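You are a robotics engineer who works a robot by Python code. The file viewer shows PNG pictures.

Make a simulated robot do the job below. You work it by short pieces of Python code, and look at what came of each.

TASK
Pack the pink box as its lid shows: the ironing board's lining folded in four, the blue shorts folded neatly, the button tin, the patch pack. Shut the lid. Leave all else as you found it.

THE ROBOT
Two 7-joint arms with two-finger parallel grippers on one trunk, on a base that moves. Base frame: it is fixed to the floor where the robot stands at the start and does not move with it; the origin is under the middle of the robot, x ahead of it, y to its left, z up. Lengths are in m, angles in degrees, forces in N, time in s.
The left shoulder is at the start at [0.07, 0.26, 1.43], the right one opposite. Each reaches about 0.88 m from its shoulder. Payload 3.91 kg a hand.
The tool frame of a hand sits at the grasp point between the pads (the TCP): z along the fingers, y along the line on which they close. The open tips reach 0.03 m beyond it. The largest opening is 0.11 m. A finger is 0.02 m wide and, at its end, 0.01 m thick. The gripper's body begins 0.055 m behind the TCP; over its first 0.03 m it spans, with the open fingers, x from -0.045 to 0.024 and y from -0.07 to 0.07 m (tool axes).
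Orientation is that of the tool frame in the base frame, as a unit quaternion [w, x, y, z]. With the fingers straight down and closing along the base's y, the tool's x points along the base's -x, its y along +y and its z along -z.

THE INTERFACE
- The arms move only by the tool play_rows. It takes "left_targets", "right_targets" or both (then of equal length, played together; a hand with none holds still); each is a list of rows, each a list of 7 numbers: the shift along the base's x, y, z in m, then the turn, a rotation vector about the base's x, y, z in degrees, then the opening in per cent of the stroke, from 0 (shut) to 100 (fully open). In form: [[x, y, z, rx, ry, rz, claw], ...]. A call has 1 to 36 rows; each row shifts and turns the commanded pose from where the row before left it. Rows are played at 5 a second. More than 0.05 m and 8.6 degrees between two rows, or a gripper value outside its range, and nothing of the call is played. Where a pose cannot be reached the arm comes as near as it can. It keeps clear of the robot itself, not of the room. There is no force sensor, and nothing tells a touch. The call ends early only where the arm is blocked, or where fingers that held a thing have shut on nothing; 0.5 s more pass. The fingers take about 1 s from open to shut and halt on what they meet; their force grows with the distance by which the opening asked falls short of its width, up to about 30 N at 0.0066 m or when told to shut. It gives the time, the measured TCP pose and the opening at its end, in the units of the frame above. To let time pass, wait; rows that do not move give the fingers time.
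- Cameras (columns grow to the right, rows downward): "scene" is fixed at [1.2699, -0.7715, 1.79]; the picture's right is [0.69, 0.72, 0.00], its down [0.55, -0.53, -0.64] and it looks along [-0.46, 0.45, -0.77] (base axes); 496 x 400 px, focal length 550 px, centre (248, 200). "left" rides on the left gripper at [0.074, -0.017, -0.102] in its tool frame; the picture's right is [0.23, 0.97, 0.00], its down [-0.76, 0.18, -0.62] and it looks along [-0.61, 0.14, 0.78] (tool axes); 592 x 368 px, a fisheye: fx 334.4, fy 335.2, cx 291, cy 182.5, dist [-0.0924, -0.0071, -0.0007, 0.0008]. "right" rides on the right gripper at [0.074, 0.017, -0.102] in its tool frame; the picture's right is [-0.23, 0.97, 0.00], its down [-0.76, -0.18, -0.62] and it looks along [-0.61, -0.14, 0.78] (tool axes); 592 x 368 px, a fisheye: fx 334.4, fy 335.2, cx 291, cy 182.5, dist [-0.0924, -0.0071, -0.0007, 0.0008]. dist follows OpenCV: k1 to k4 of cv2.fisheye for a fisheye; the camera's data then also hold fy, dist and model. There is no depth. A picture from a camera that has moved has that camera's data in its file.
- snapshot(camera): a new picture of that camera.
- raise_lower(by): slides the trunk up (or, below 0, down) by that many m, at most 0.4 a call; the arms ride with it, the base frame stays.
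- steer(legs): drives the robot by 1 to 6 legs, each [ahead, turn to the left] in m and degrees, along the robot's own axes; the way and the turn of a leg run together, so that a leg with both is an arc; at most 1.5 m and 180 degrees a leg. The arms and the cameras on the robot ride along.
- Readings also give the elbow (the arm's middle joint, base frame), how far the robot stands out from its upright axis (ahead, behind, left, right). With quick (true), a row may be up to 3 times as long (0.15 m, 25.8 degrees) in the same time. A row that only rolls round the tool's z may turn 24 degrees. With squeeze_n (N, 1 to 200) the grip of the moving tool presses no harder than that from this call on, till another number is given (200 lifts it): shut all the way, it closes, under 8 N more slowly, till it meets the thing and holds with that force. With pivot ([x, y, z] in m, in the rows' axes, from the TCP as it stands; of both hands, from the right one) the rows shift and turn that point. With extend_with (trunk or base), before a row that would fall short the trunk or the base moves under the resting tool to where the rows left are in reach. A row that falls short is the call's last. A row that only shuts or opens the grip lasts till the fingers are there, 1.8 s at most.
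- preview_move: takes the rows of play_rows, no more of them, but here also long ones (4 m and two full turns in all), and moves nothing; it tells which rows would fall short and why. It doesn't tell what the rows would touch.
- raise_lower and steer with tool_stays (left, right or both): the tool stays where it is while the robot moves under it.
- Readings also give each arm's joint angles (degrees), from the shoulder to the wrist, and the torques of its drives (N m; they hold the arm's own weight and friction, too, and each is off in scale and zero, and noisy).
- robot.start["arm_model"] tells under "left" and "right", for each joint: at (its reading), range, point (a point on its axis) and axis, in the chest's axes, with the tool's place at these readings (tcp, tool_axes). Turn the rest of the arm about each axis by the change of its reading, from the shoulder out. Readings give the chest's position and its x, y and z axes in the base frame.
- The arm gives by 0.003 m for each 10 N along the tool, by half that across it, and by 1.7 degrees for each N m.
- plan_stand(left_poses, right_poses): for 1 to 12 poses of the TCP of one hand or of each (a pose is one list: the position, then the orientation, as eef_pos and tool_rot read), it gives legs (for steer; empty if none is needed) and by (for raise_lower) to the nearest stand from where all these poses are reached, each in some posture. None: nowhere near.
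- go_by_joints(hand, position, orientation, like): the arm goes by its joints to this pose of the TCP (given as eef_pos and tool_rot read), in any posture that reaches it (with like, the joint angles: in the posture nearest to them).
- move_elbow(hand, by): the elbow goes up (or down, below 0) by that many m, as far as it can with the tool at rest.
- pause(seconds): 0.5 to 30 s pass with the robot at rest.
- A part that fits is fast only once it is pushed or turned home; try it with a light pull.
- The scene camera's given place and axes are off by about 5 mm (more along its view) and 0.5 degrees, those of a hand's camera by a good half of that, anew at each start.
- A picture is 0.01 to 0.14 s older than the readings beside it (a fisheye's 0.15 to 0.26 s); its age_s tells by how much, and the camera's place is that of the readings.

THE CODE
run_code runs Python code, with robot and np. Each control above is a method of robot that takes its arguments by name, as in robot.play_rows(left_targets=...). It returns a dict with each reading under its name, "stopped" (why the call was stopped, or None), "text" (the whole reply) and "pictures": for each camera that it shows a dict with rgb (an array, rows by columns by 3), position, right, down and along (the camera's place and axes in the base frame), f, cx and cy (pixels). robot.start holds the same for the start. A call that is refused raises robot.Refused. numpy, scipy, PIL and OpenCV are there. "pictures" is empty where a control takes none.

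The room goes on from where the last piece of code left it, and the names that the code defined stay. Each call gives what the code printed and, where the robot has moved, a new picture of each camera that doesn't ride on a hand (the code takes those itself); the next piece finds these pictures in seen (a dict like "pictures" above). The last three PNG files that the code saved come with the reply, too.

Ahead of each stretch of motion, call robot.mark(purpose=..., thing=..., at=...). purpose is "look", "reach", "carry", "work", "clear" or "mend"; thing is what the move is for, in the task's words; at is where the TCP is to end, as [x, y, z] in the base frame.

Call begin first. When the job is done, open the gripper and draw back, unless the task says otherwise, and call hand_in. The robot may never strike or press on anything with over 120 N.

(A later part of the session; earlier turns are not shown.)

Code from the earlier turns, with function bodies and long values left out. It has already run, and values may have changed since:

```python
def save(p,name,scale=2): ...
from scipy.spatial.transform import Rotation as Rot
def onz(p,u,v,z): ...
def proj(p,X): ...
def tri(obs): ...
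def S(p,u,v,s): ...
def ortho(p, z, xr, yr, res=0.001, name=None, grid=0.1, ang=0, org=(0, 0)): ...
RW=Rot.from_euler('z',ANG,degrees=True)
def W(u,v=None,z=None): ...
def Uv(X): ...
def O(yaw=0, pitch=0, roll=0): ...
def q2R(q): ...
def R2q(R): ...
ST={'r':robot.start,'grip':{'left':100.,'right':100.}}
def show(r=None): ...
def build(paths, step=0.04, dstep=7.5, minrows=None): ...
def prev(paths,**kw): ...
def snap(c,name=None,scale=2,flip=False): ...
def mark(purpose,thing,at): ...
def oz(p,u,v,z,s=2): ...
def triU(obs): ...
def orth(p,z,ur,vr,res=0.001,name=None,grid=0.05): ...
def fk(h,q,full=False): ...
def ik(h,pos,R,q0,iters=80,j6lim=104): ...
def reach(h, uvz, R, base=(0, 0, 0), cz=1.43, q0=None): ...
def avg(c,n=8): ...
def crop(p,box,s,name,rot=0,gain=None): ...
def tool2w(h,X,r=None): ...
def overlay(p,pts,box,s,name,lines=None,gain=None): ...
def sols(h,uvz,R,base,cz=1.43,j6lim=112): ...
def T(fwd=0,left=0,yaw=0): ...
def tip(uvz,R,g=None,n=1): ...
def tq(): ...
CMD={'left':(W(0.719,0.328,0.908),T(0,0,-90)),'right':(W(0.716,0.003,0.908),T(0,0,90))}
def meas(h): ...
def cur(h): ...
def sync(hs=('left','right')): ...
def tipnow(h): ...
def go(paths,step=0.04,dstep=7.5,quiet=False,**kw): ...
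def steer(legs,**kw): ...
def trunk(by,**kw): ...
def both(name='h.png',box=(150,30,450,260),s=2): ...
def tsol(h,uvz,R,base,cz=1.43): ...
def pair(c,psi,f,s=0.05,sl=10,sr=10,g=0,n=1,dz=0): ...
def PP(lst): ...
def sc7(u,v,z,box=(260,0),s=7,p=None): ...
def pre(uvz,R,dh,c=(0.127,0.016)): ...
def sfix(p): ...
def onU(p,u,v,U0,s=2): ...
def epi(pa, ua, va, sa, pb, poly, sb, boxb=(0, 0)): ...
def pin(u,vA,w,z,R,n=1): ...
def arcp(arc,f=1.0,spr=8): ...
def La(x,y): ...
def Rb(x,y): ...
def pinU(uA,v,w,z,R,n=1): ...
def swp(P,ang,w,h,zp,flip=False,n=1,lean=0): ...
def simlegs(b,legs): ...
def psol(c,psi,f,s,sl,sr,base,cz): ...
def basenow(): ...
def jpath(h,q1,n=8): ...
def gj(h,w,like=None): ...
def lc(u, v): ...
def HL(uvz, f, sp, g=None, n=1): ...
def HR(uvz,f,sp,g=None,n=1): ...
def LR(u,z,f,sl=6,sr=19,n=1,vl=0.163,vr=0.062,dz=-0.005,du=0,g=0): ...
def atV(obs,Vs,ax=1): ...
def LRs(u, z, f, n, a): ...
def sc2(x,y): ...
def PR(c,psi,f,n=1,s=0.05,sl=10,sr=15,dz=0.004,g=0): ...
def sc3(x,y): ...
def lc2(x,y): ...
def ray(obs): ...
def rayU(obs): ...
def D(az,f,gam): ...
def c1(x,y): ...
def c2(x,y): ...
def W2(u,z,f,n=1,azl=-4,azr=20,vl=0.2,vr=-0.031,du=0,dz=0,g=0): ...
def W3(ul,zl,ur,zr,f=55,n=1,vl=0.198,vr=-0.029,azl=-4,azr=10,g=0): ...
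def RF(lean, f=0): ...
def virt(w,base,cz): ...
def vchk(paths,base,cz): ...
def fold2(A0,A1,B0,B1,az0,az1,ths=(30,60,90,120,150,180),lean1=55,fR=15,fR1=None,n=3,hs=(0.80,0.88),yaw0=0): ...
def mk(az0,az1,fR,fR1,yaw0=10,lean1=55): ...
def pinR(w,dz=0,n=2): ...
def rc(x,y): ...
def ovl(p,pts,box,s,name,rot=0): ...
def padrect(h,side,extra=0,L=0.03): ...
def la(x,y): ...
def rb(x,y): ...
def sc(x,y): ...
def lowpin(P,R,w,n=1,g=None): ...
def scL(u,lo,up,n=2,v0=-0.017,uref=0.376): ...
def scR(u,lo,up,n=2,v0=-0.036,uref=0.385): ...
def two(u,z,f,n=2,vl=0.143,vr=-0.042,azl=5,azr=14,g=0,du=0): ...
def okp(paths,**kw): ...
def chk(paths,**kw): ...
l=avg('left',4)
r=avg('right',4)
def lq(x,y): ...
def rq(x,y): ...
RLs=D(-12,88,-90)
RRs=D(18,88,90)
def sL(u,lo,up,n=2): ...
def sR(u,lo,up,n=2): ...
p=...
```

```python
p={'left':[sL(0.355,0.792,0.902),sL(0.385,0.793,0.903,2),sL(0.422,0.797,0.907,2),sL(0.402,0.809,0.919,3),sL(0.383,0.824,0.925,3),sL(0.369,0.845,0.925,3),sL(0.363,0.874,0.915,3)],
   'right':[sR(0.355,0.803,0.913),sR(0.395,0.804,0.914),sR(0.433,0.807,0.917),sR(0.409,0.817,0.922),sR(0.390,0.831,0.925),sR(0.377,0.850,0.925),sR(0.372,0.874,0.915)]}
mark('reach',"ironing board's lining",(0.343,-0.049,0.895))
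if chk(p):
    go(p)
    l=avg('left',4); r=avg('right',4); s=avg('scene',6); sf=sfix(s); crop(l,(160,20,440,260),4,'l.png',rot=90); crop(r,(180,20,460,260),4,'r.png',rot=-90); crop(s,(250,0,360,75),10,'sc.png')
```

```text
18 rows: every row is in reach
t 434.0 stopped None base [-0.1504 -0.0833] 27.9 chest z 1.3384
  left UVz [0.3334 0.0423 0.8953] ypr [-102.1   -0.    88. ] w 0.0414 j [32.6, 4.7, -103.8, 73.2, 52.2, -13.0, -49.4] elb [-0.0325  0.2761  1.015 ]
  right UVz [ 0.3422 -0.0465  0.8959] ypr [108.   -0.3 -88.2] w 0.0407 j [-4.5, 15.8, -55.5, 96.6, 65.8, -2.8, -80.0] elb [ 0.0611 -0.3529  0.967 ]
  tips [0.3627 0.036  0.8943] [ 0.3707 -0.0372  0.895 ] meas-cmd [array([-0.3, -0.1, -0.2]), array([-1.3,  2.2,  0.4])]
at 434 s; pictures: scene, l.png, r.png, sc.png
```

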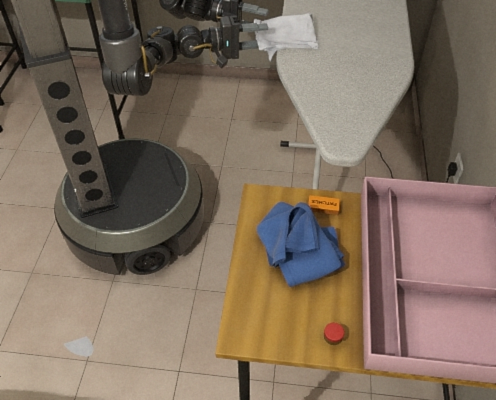

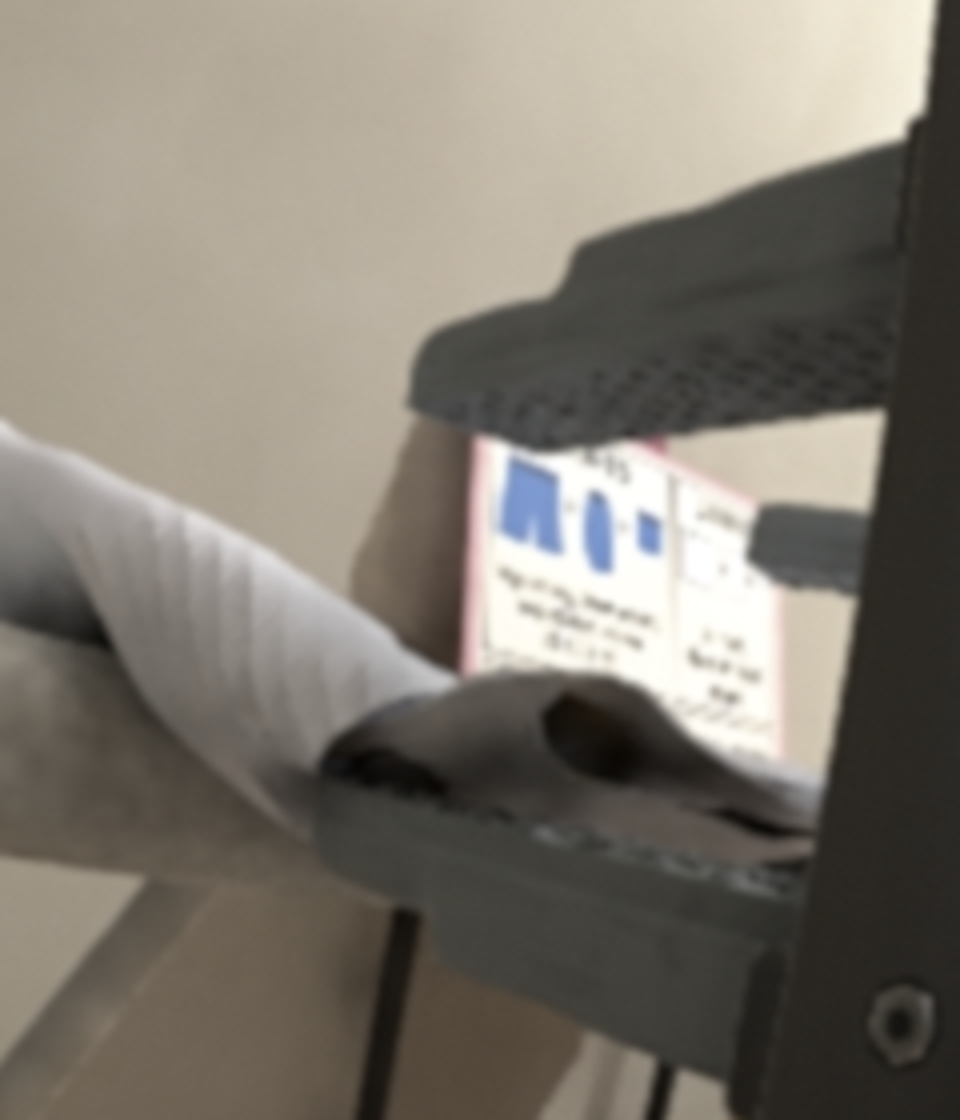

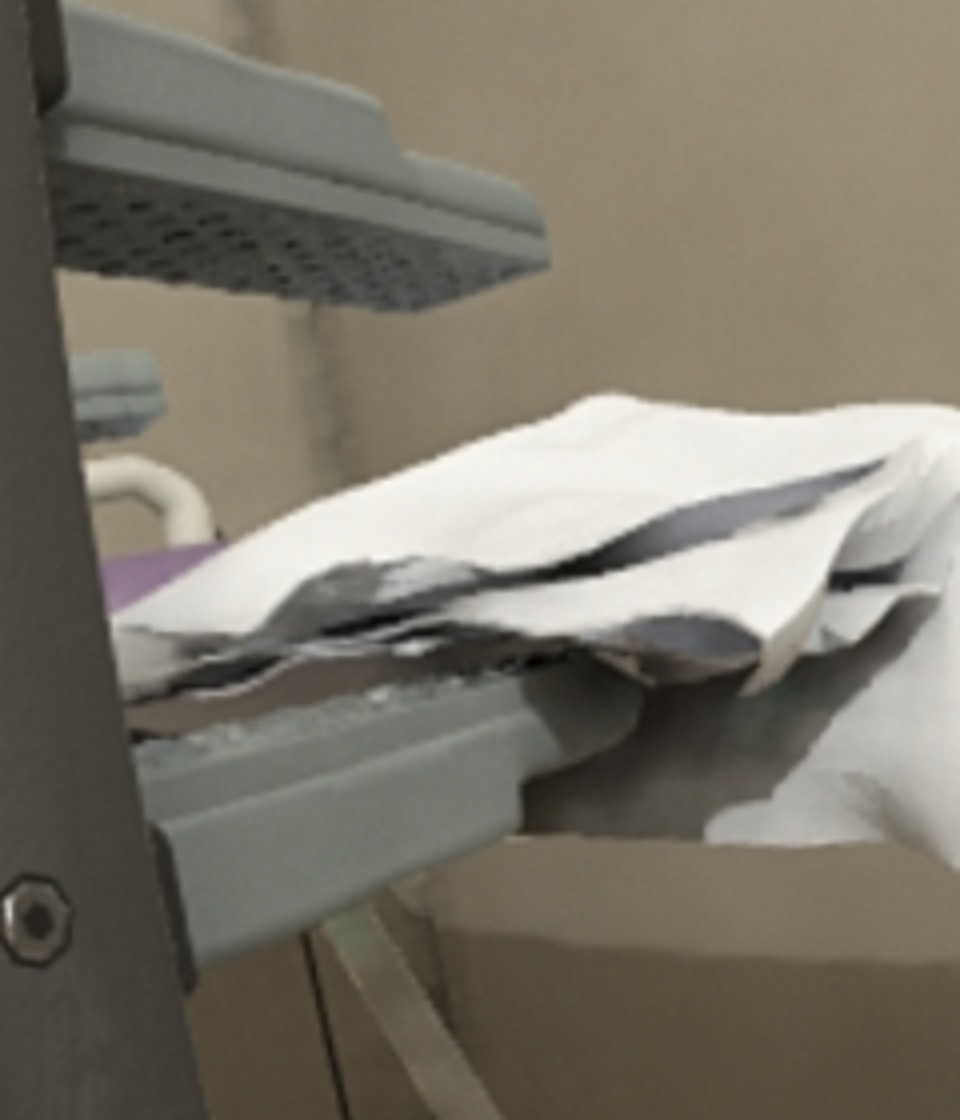

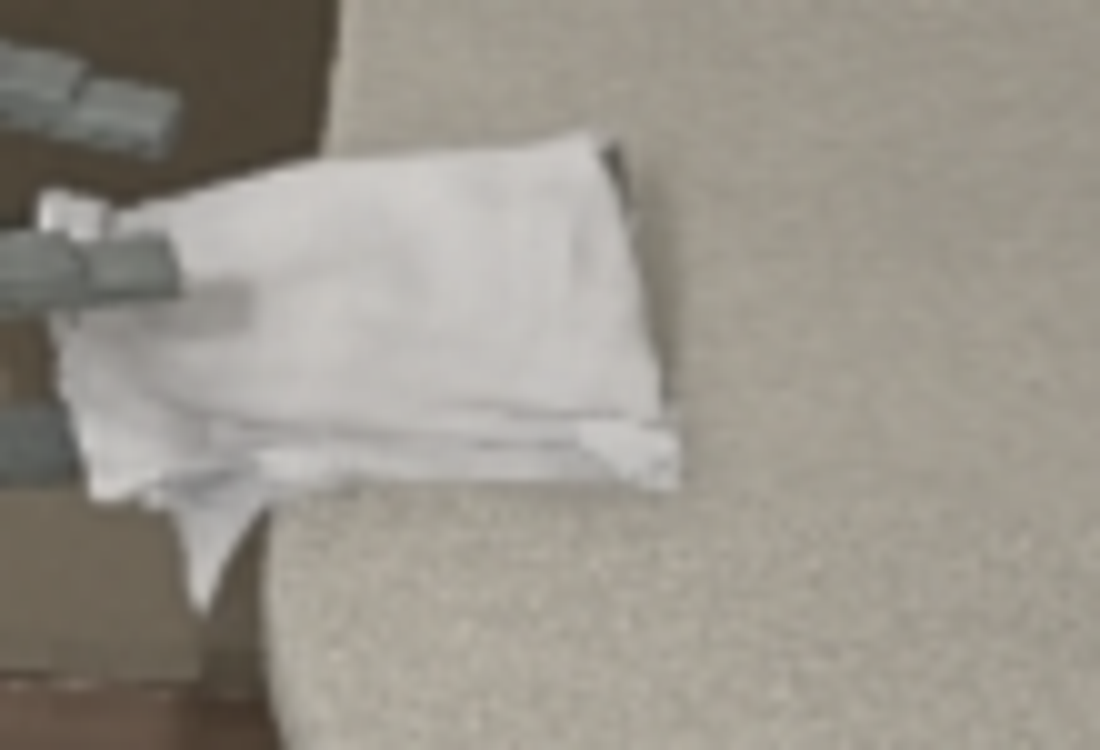

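```python
p={'left':[sL(0.364,0.874,0.895,3),sL(0.364,0.877,0.877,3),sL(0.364,0.877,0.877,2),sL(0.364,0.877,0.877,2),sL(0.364,0.877,0.877,2)],
   'right':[sR(0.380,0.840,0.91),sR(0.408,0.840,0.91),sR(0.404,0.848,0.91),sR(0.388,0.858,0.91),sR(0.381,0.874,0.91)]}
mark('mend',"ironing board's lining",(0.352,-0.048,0.892))
if chk(p):
    go(p)
    l=avg('left',4); r=avg('right',4); s=avg('scene',6); sf=sfix(s); crop(l,(160,20,440,260),4,'l.png',rot=90); crop(r,(180,20,460,260),4,'r.png',rot=-90); crop(s,(250,0,360,75),10,'sc.png')
```

```text
12 rows: every row is in reach
t 437.0 stopped None base [-0.1504 -0.0833] 27.9 chest z 1.3384
  left UVz [0.3348 0.042  0.8777] ypr [-102.1   -0.1   88. ] w 0.0067 j [31.2, 3.4, -103.3, 68.1, 51.8, -10.1, -47.4] elb [-0.0356  0.2644  1.01  ]
  right UVz [ 0.3515 -0.046   0.8923] ypr [108.1  -0.3 -88.2] w 0.0355 j [-3.9, 15.7, -54.4, 95.3, 64.4, -3.0, -78.9] elb [ 0.0652 -0.3511  0.967 ]
  tips [0.3641 0.0357 0.8766] [ 0.38   -0.0367  0.8914] meas-cmd [array([ 0.1, -0.3, -0.3]), array([-1. ,  1.9, -0.7])]
at 437 s; pictures: scene, l.png, r.png, sc.png
```

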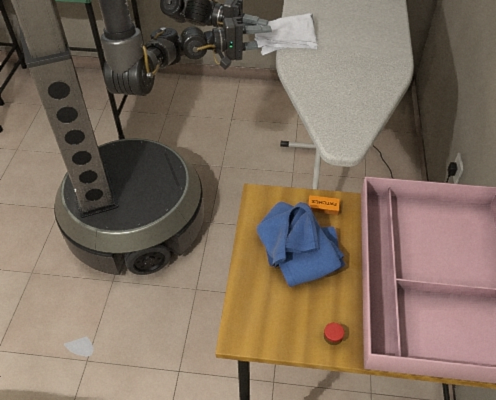

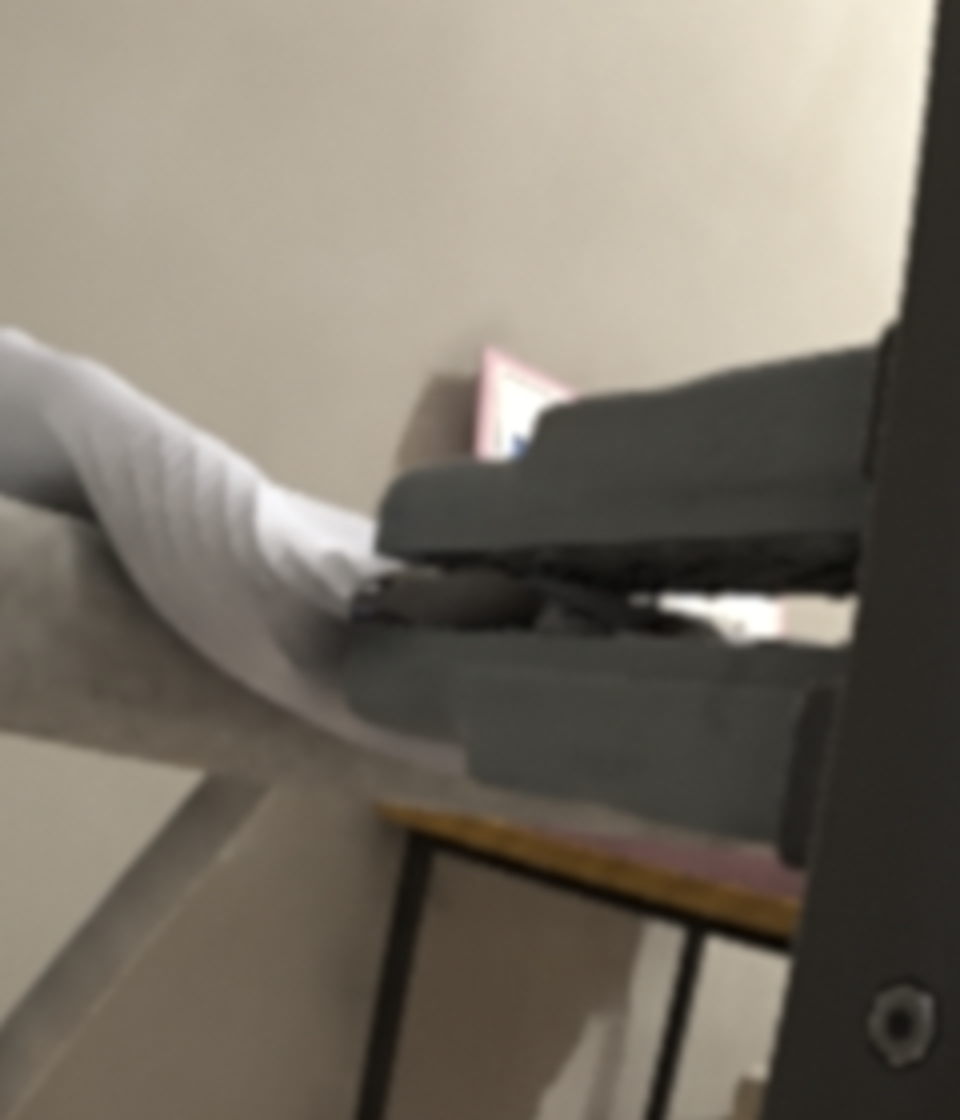

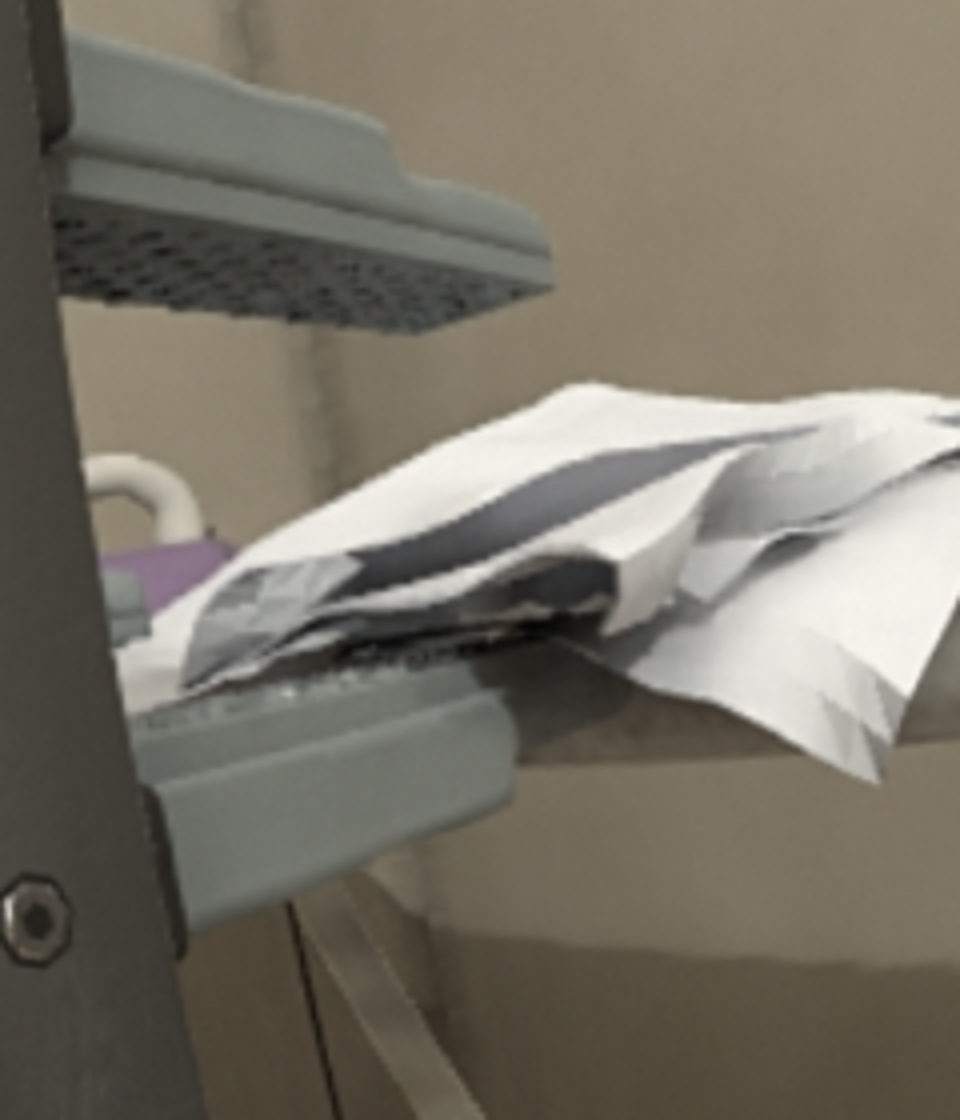

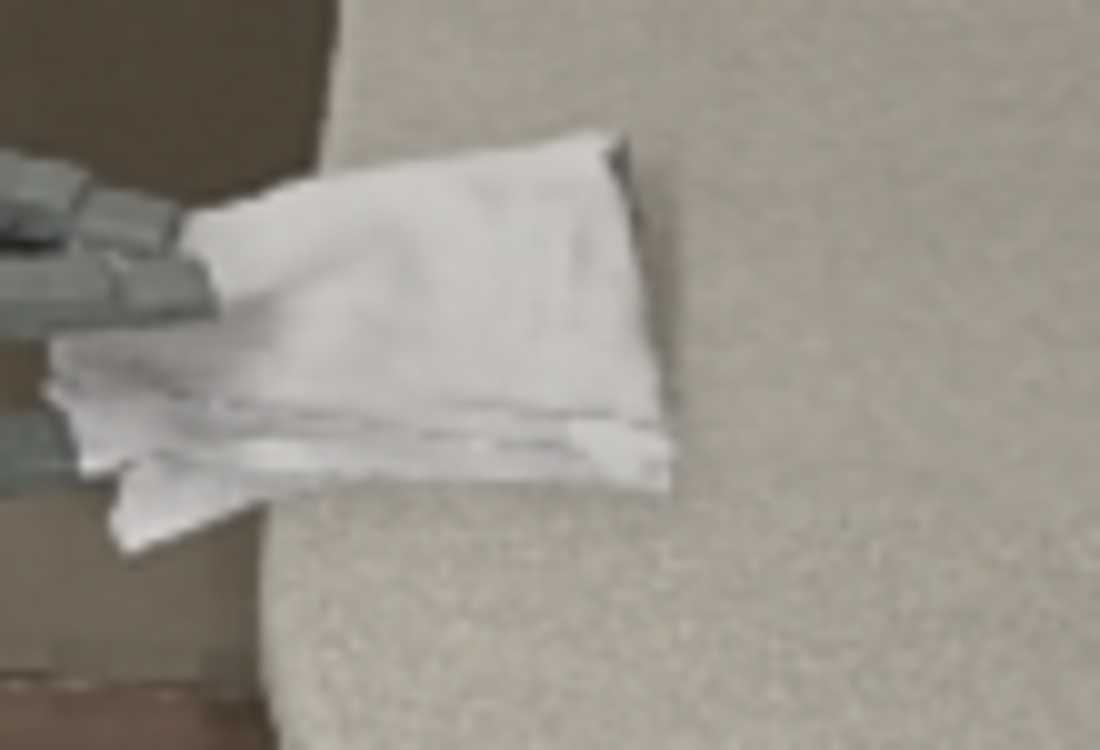

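```python
go({'right':[sR(0.381,0.876,0.892,2),sR(0.381,0.879,0.879,3),sR(0.381,0.879,0.879,3)]},quiet=True)
def Fr(psi,f,roll=0): return RW*Rot.from_euler('z',psi,degrees=True)*Rot.from_euler('x',roll,degrees=True)*Rot.from_euler('y',-f,degrees=True)
def latch(psi,f):
    global REL
    tl={h:Uv(CMD[h][0])+0.03*Uv(CMD[h][1].apply([0,0,1])) for h in('left','right')}
    c=(tl['left']+tl['right'])/2; F=Fr(psi,f)
    REL={h:(F.inv().apply(W(tl[h])-W(c)),F.inv()*CMD[h][1]) for h in tl}; return c
def rig(c,psi,f,n=2,g=0,roll=0):
    F=Fr(psi,f,roll)
    return [tip(Uv(W(c)+F.apply(REL[h][0])),F*REL[h][1],g,n) for h in('left','right')]
def RG(ws): return {'left':[w[0] for w in ws],'right':[w[1] for w in ws]}
c0=latch(5,88); print(c0)
mark('carry',"ironing board's lining",(0.44,0.0,1.08))
p=RG([rig((0.378,0,0.905),5,84,3),rig((0.405,0,0.965),5,76,3),rig((0.445,0,1.02),6,70,3),rig((0.47,0,1.06),8,66,3)])
if chk(p):
    go(p)
    l=avg('left',3); r=avg('right',3); s=avg('scene',3); save(l,'l.png',2); save(r,'r.png',2); crop(s,(250,0,360,75),10,'sc.png')
```

```text
[ 0.3725 -0.0013  0.878 ]
12 rows: every row is in reach
t 442.2 stopped None base [-0.1504 -0.0833] 27.9 chest z 1.3396
  left UVz [0.4327 0.0418 1.0731] ypr [-97.7   6.3  66.6] w 0.0063 j [51.7, 2.7, -77.4, 93.8, 0.1, -55.4, -26.0] elb [0.0649 0.3123 1.11  ]
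  right UVz [ 0.4543 -0.0446  1.0695] ypr [109.9   4.6 -66.6] w 0.0041 j [14.9, 16.7, -38.8, 126.9, 69.5, -63.2, -111.5] elb [ 0.1812 -0.3018  0.99  ]
  tips [0.4598 0.0368 1.0613] [ 0.4799 -0.0344  1.0576] meas-cmd [array([ 0.3, -0.2,  0.4]), array([-0.6,  2.7, -1.4])]
at 443 s; pictures: scene, l.png, r.png, sc.png
```

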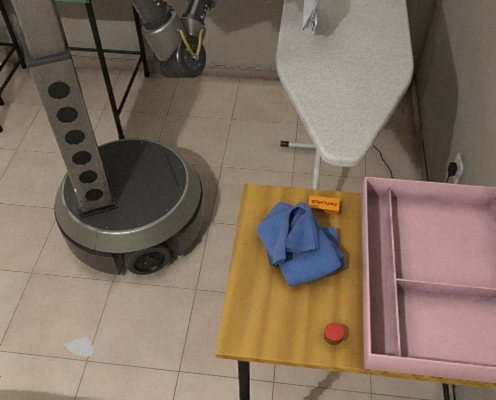

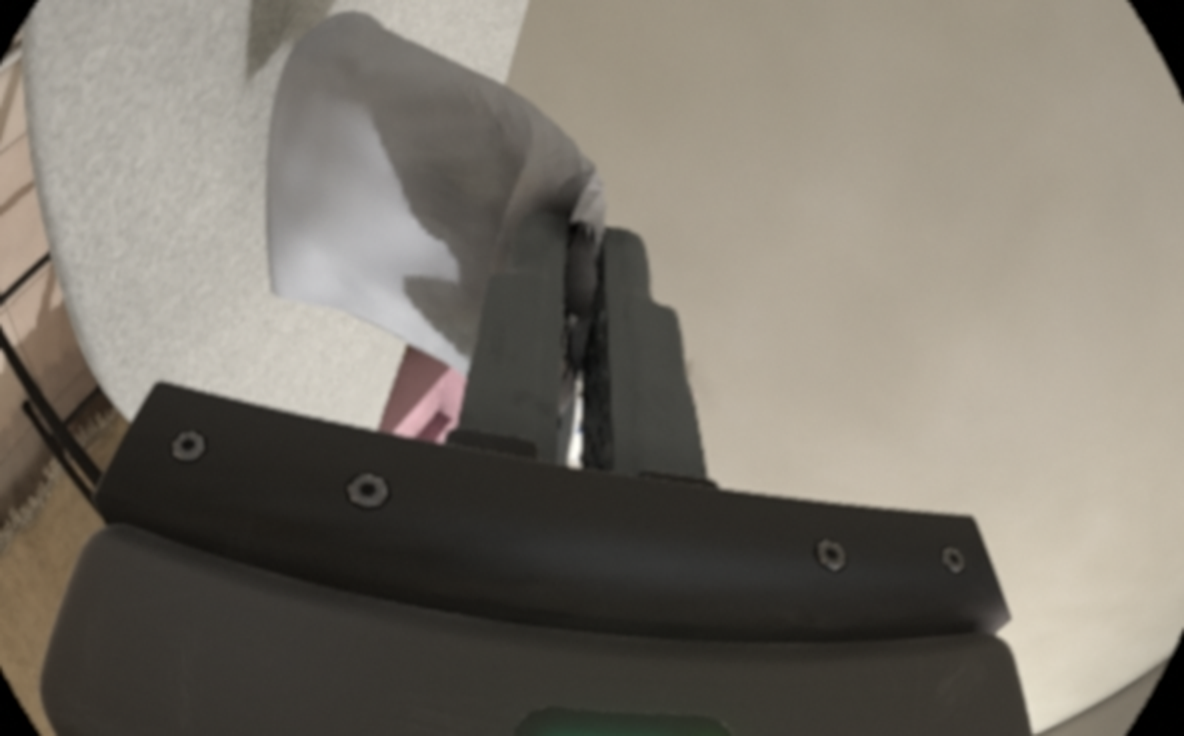

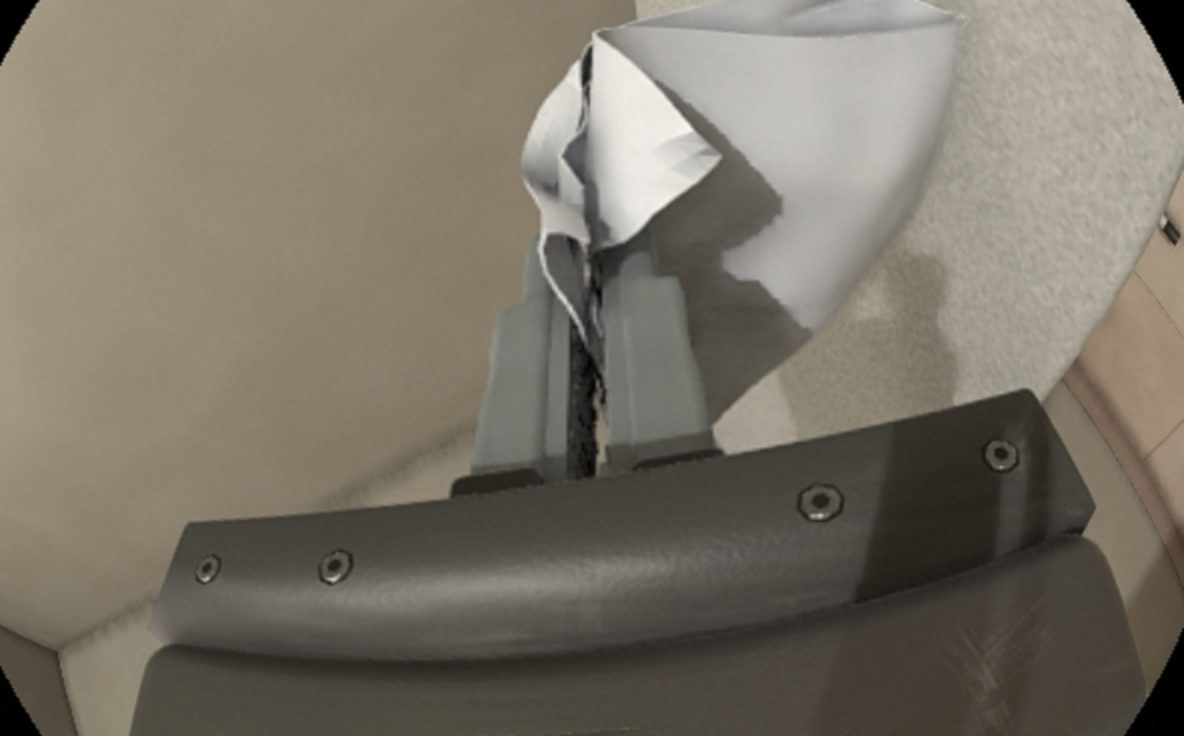

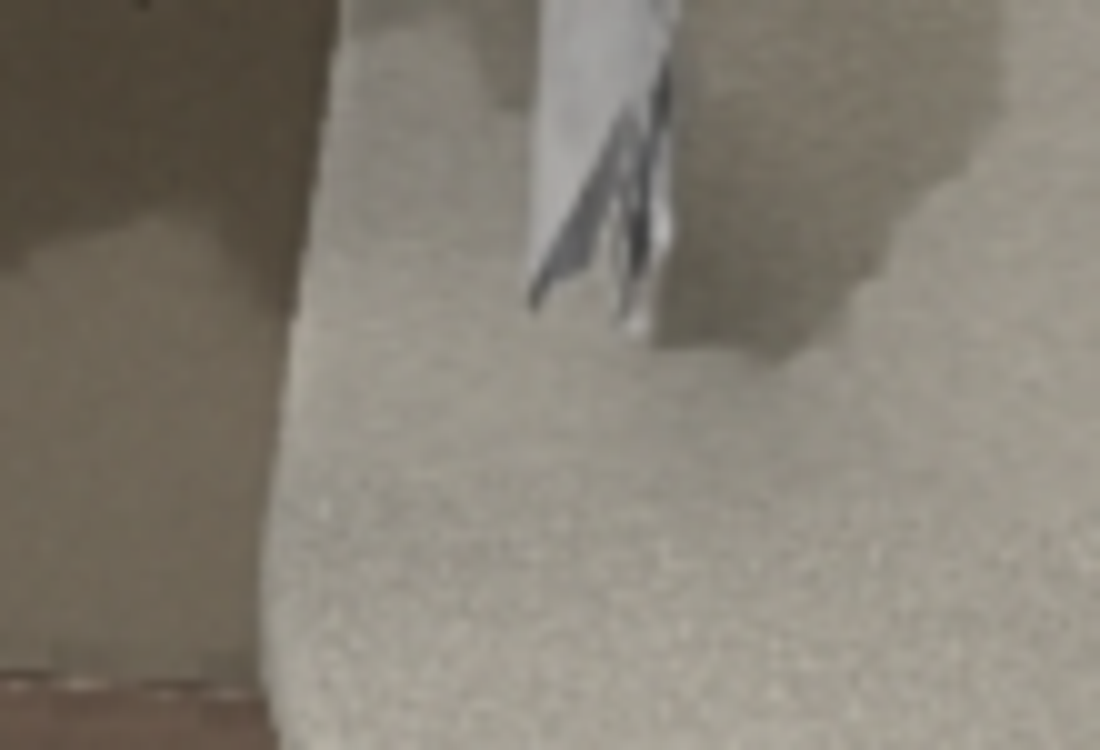

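```python
def layL(cv=-0.848,psi=0):
    return RG([rig((0.80,cv,1.04),psi,66),rig((0.885,cv,0.98),psi,62),rig((0.885,cv,0.935),psi,58),rig((0.85,cv,0.885),psi,45),rig((0.815,cv,0.84),psi,32),rig((0.783,cv,0.806),psi,24)])
for base in[(0.14,-0.775,-7),(0.10,-0.80,-3),(0.06,-0.80,-4),(0.10,-0.775,-7)]:
    for cz in(1.34,1.28): vchk(layL(),base,cz)
b,cz=basenow()
for legs in([[0,-95],[0.66,0],[0.10,62]],[[0.0,-98],[0.62,0],[0.14,66]],[[0.0,-100],[0.64,0],[0.12,68]]): print(legs,simlegs(b,legs))
print(ST['r']['stands out'])
```

```text
(0.14, -0.775, -7) 1.34 OK
(0.14, -0.775, -7) 1.28 OK
(0.1, -0.8, -3) 1.34 OK
(0.1, -0.8, -3) 1.28 OK
(0.06, -0.8, -4) 1.34 OK
(0.06, -0.8, -4) 1.28 OK
(0.1, -0.775, -7) 1.34 OK
(0.1, -0.775, -7) 1.28 OK
[[0, -95], [0.66, 0], [0.1, 62]] [ 0.183 -0.747 -5.1  ]
[[0.0, -98], [0.62, 0], [0.14, 66]] [ 0.166 -0.746 -4.1  ]
[[0.0, -100], [0.64, 0], [0.12, 68]] [ 0.135 -0.762 -4.1  ]
[0.6, 0.28, 0.32, 0.42]
at 443 s; pictures: scene
```

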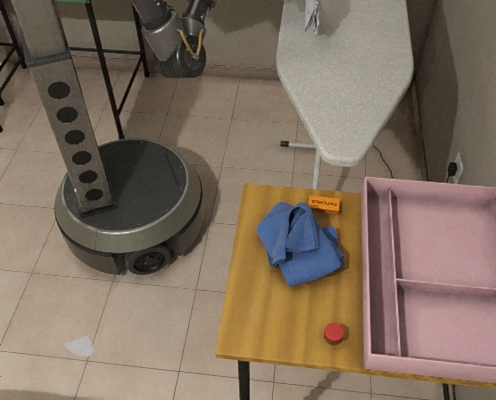

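```python
legs=[[0.309,-118],[0.53,0],[0.06,86]]
print(simlegs(b,legs))
mark('carry',"ironing board's lining",(0.70,-0.84,1.08))
res=steer(legs); print(res['text'][:200]); show(); print(tipnow('left'),tipnow('right'))
l=avg('left',3); r=avg('right',3); s=avg('scene',3); save(l,'l.png',2); save(r,'r.png',2); save(s,'s.png',2)
```

```text
[ 0.106 -0.786 -4.1  ]
time: 455.3
left_eef_pos: [0.7552, -1.0392, 1.073]
left_tool_rot: [0.55, 0.833, 0.064, -0.024]
left_width: 0.0067
left_joint angles: [51.7, 2.8, -77.4, 93.9, 0.2, -55.4, -26.0]
left_joint torques: [17.43, -3.8, 6.43, 4.11, 2.04, 0.64, 0.21]
left_elbow: [0.941, -0.623, 1.11]
right_eef_pos: [0.6748, -1.0792, 1.07]
right_tool_rot: [0.184, -0.211, 0.808, -0.518]
right_width: 0.0044
right_joint angles: [14.9, 16.6, -38.6, 127.0, 69.6, -63.3, -111.8]
right_joint torques: [12.63, 0.9, 1.72, 6.1, -0.74, 0.71, -0.1]
right_elbow: [0.366, -0.867, 0.99]
trunk travel left (down, up): [-0.85, 0.09]
robot x,
t 455.3 stopped stopped in leg 2: the robot was blocked (the scanner: something stands in the base's way); the commanded pose is now the measured one base [ 0.0759 -0.7086] -89.3 chest z 1.3396
  left UVz [-0.0805 -1.2821  1.073 ] ypr [145.    6.3  66.6] w 0.0067 j [51.7, 2.8, -77.4, 93.9, 0.2, -55.4, -26.0] elb [ 0.3279 -1.0798  1.11  ]
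  right UVz [-0.168  -1.2617  1.07  ] ypr [ -7.4   4.5 -66.6] w 0.0044 j [14.9, 16.6, -38.6, 127.0, 69.6, -63.3, -111.8] elb [-0.2706 -0.9013  0.99  ]
time: 455.3
left_eef_pos: [0.7552, -1.0392, 1.073]
left_tool_rot: [0.55, 0.833, 0.064, -0.024]
left_width: 0.0067
left_joint angles: [51.7, 2.8, -77.4, 93.9, 0.2, -55.4, -26.0]
left_joint torques: [17
t 455.3 stopped stopped in leg 2: the robot was blocked (the scanner: something stands in the base's way); the commanded pose is now the measured one base [ 0.0759 -0.7086] -89.3 chest z 1.3396
  left UVz [-0.0805 -1.2821  1.073 ] ypr [145.    6.3  66.6] w 0.0067 j [51.7, 2.8, -77.4, 93.9, 0.2, -55.4, -26.0] elb [ 0.3279 -1.0798  1.11  ]
  right UVz [-0.168  -1.2617  1.07  ] ypr [ -7.4   4.5 -66.6] w 0.0044 j [14.9, 16.6, -38.6, 127.0, 69.6, -63.3, -111.8] elb [-0.2706 -0.9013  0.99  ]
[-0.0974 -1.3039  1.0612] [-0.1706 -1.2891  1.0581]
at 456 s; pictures: scene, l.png, r.png, s.png
```

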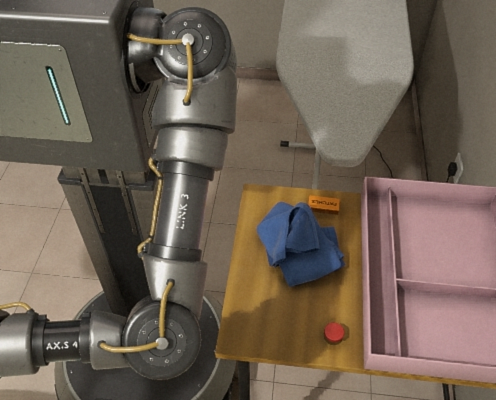

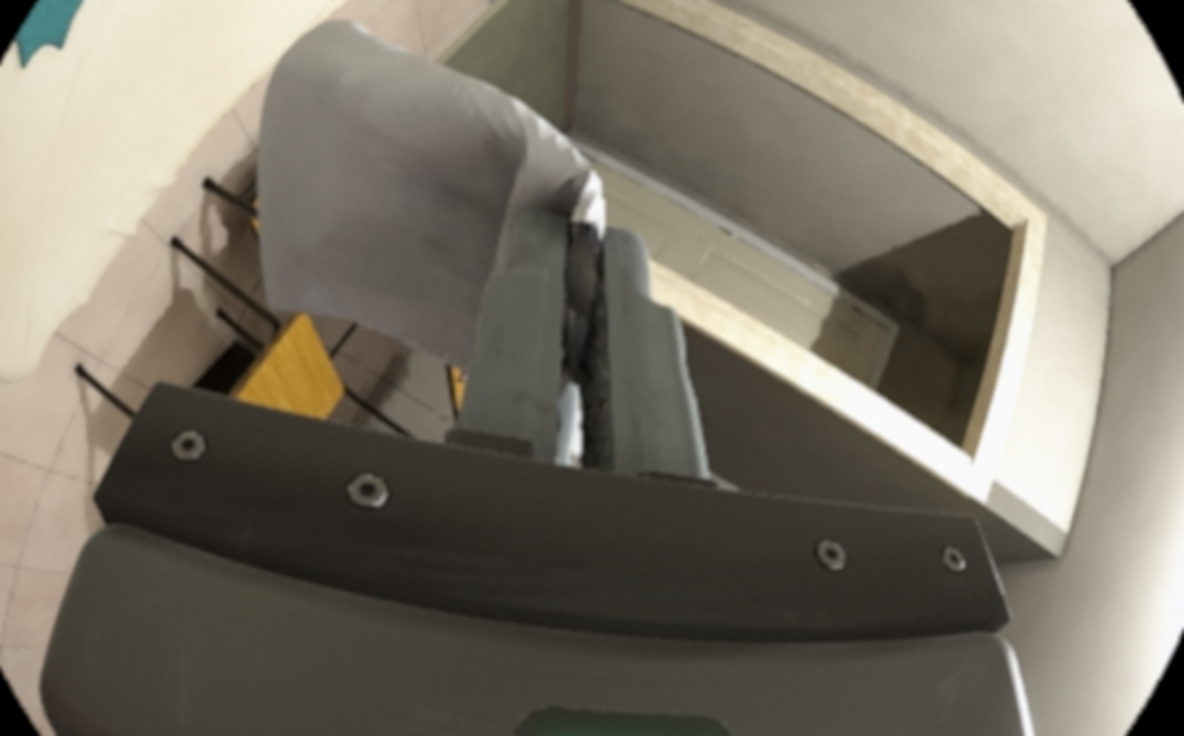

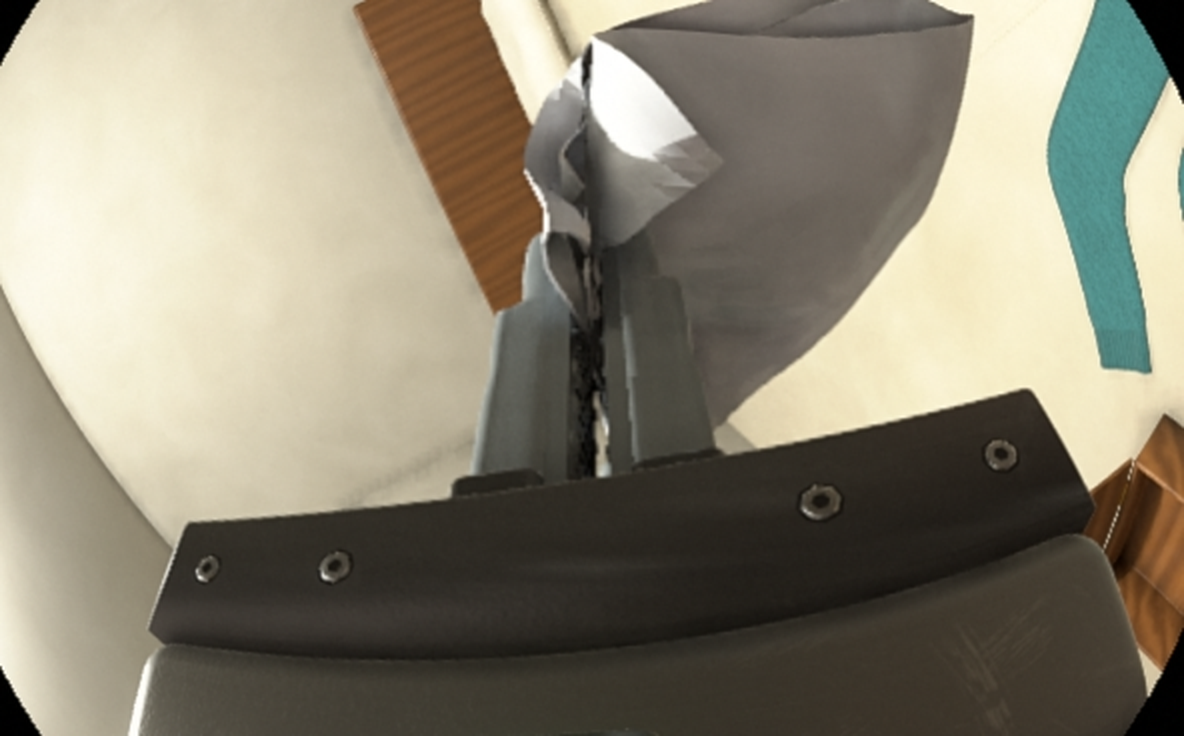

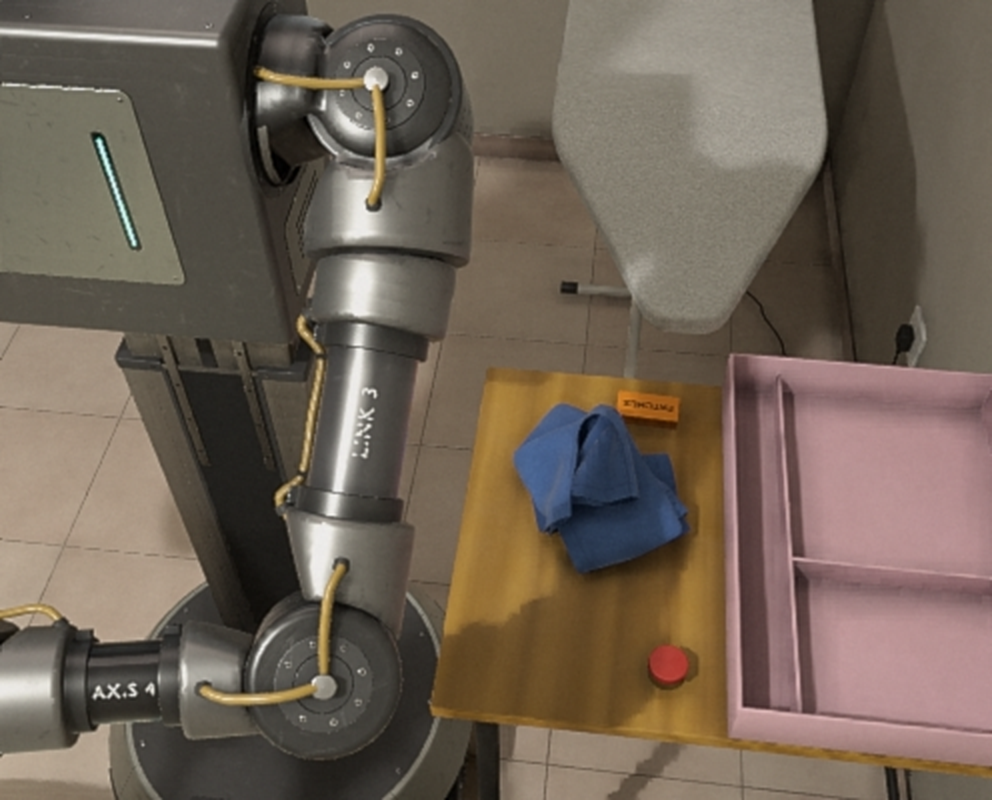

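```python
b,cz=basenow(); print(b,simlegs(b,[[0.04,79]]))
print(res['text'][-900:])
```

```text
(np.float64(0.07593367916525968), np.float64(-0.7086211091750142), -89.30000000000001) [  0.1    -0.737 -10.3  ]
1.0392, 1.073]
left_tool_rot: [0.55, 0.833, 0.064, -0.024]
left_width: 0.0067
left_joint angles: [51.7, 2.8, -77.4, 93.9, 0.2, -55.4, -26.0]
left_joint torques: [17.43, -3.8, 6.43, 4.11, 2.04, 0.64, 0.21]
left_elbow: [0.941, -0.623, 1.11]
right_eef_pos: [0.6748, -1.0792, 1.07]
right_tool_rot: [0.184, -0.211, 0.808, -0.518]
right_width: 0.0044
right_joint angles: [14.9, 16.6, -38.6, 127.0, 69.6, -63.3, -111.8]
right_joint torques: [12.63, 0.9, 1.72, 6.1, -0.74, 0.71, -0.1]
right_elbow: [0.366, -0.867, 0.99]
trunk travel left (down, up): [-0.85, 0.09]
robot x, y, heading: [0.5102, -0.4976, -49.7]
stands out: [0.6, 0.28, 0.32, 0.42]
chest position: [0.5121, -0.498, 1.3396]
chest axes: [[0.6438, -0.7652, -0.0002], [0.7652, 0.6438, 0.0001], [0.0, -0.0002, 1.0]]
stopped in leg 2: the robot was blocked (the scanner: something stands in the base's way); the commanded pose is now the measured one
at 456 s; pictures: none, as the robot has not moved
```

```python
for base in[(0.076,-0.709,-12),(0.10,-0.737,-10),(0.10,-0.737,-5)]: vchk(layL(),base,1.34)
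```

```text
(0.076, -0.709, -12) 1.34 18 rows: right hand would fall short: row 16, 18 (row 16: the arm is stretched; short by 0.009 m and 2.0 degrees; the last pose is in reach with the trunk moved by -0.15 m; with extend_with the robot looks for a place from which the rows are in reach)
(0.1, -0.737, -10) 1.34 OK
(0.1, -0.737, -5) 1.34 OK
at 456 s; pictures: scene
```

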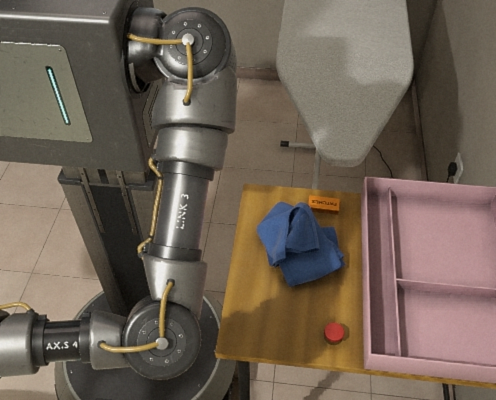

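```python
legs=[[0,40],[0.05,42]]; print(simlegs(b,legs))
res=steer(legs); print(tipnow('left'),tipnow('right'))
l=avg('left',3); r=avg('right',3); s=avg('scene',3); save(l,'l.png',2); save(r,'r.png',2); save(s,'s.png',2)
```

```text
[ 0.119 -0.732 -7.3  ]
time: 460.8
left_eef_pos: [1.0844, -0.6843, 1.0731]
left_tool_rot: [0.512, 0.736, 0.394, 0.2]
left_width: 0.0067
left_joint angles: [51.7, 2.8, -77.3, 93.9, 0.2, -55.4, -26.1]
left_joint torques: [17.23, -3.7, 6.44, 4.1, 2.02, 0.66, 0.23]
left_elbow: [0.902, -0.266, 1.11]
right_eef_pos: [1.0599, -0.7709, 1.0698]
right_tool_rot: [0.377, -0.519, 0.655, -0.4]
right_width: 0.0041
right_joint angles: [14.8, 16.7, -38.6, 127.0, 69.4, -63.3, -111.5]
right_joint torques: [12.61, 0.84, 1.82, 6.17, -0.76, 0.71, -0.11]
right_elbow: [0.694, -0.856, 0.99]
trunk travel left (down, up): [-0.85, 0.09]
robot x
t 460.8 stopped stopped in leg 2: the robot was blocked (the scanner: something stands in the base's way); the commanded pose is now the measured one base [ 0.0835 -0.7149] -41.8 chest z 1.3396
  left UVz [ 0.3994 -1.2185  1.0731] ypr [-167.4    6.3   66.6] w 0.0067 j [51.7, 2.8, -77.3, 93.9, 0.2, -55.4, -26.1] elb [ 0.5254 -0.7799  1.11  ]
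  right UVz [ 0.3253 -1.2696  1.0698] ypr [ 40.1   4.5 -66.6] w 0.0041 j [14.8, 16.7, -38.6, 127.0, 69.4, -63.3, -111.5] elb [-0.0109 -1.1019  0.99  ]
[ 0.4041 -1.2456  1.0612] [ 0.3437 -1.29    1.0579]
at 461 s; pictures: scene, l.png, r.png, s.png
```

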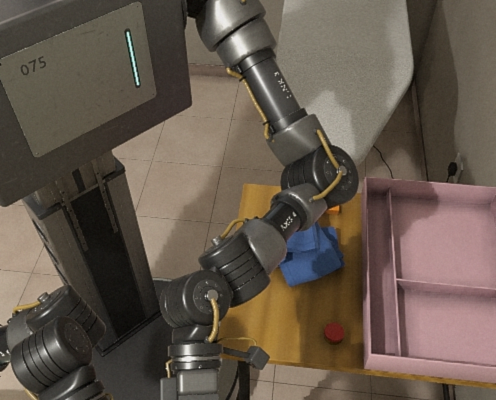

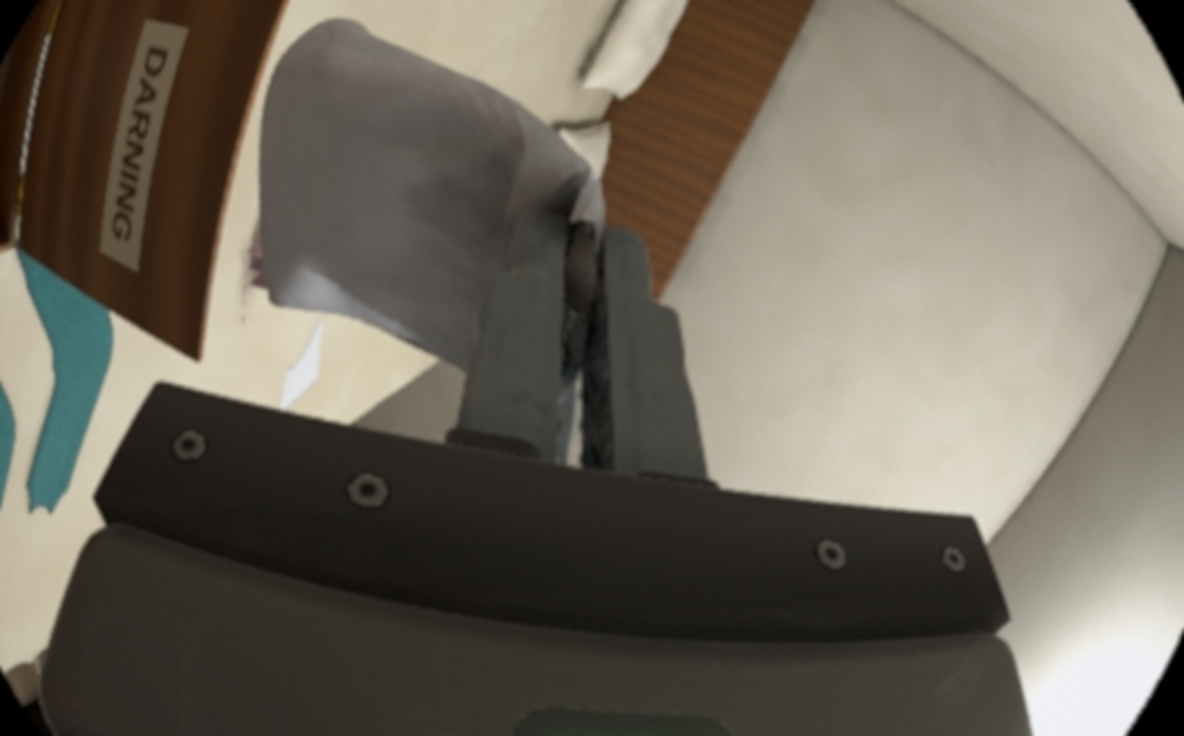

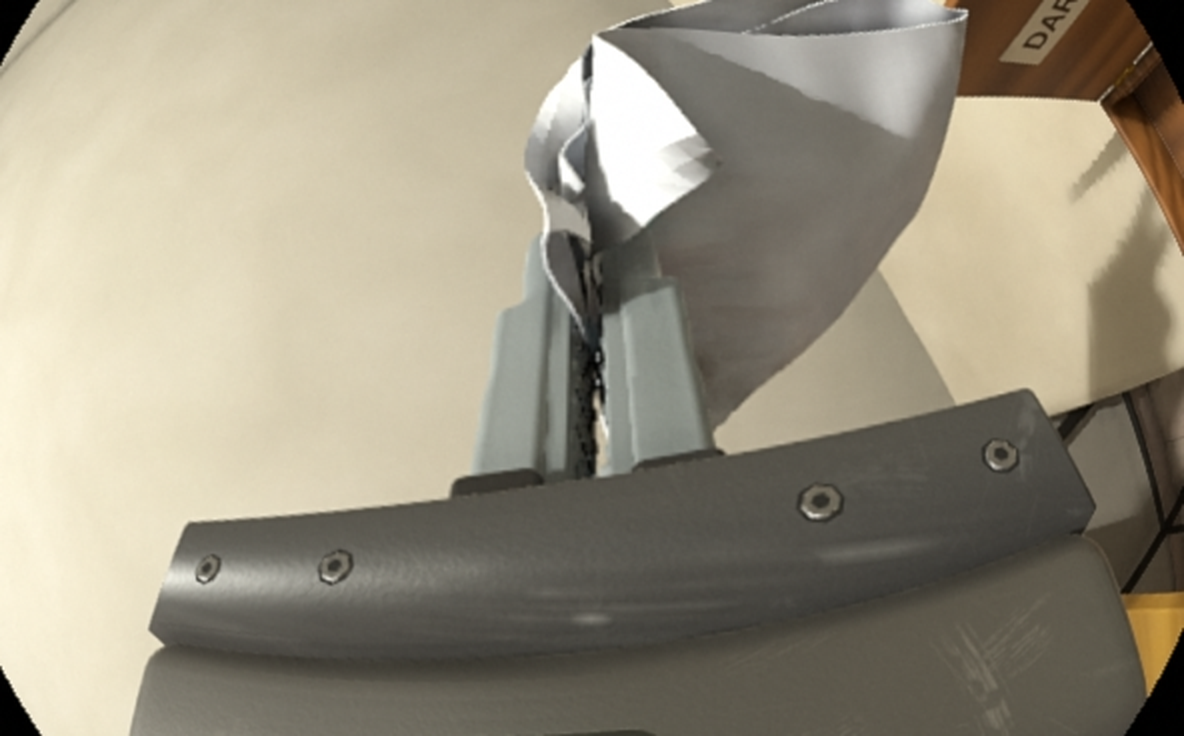

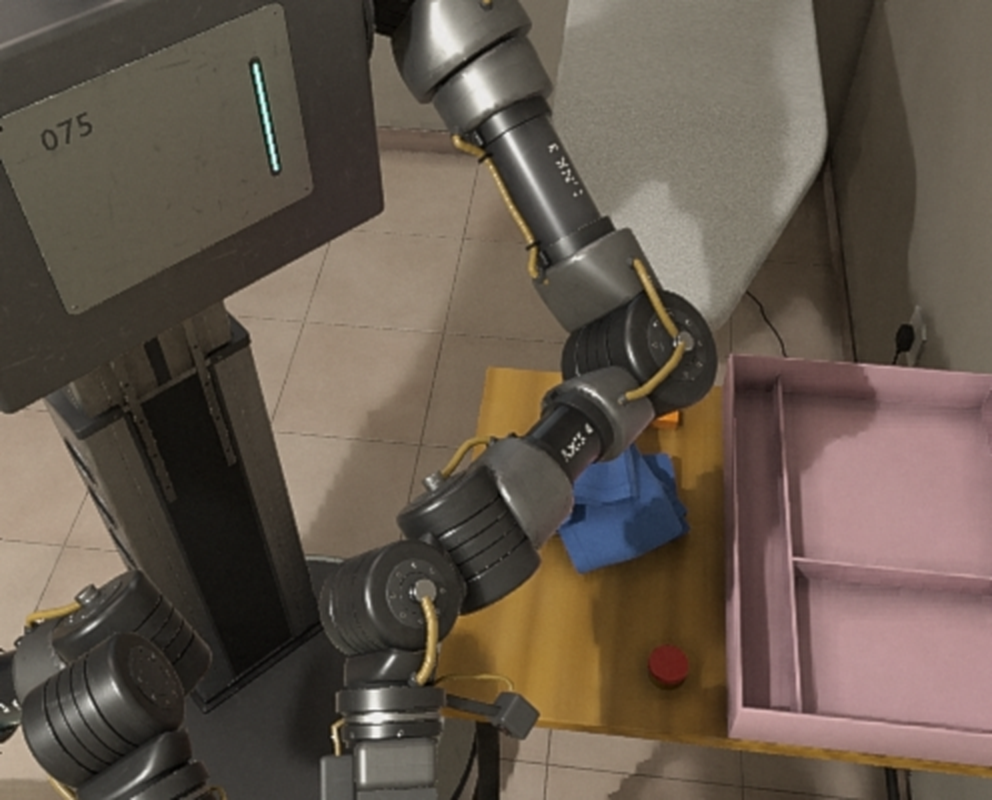

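```python
b,cz=basenow()
for h in(-14,-10,-5):
    for z in(1.34,1.29): vchk(layL(),(b[0],b[1],h),z)
```

```text
(np.float64(0.08348470894446244), np.float64(-0.7148678642745514), -14) 1.34 19 rows: right hand would fall short: row 17 (row 17: the arm is stretched; short by 0.017 m and 4.0 degrees; the last pose is in reach with the trunk moved by -0.15 m; with extend_with the robot looks for a place from which the rows are in reach)
(np.float64(0.08348470894446244), np.float64(-0.7148678642745514), -14) 1.29 OK
(np.float64(0.08348470894446244), np.float64(-0.7148678642745514), -10) 1.34 OK
(np.float64(0.08348470894446244), np.float64(-0.7148678642745514), -10) 1.29 OK
(np.float64(0.08348470894446244), np.float64(-0.7148678642745514), -5) 1.34 OK
(np.float64(0.08348470894446244), np.float64(-0.7148678642745514), -5) 1.29 OK
at 461 s; pictures: scene
```

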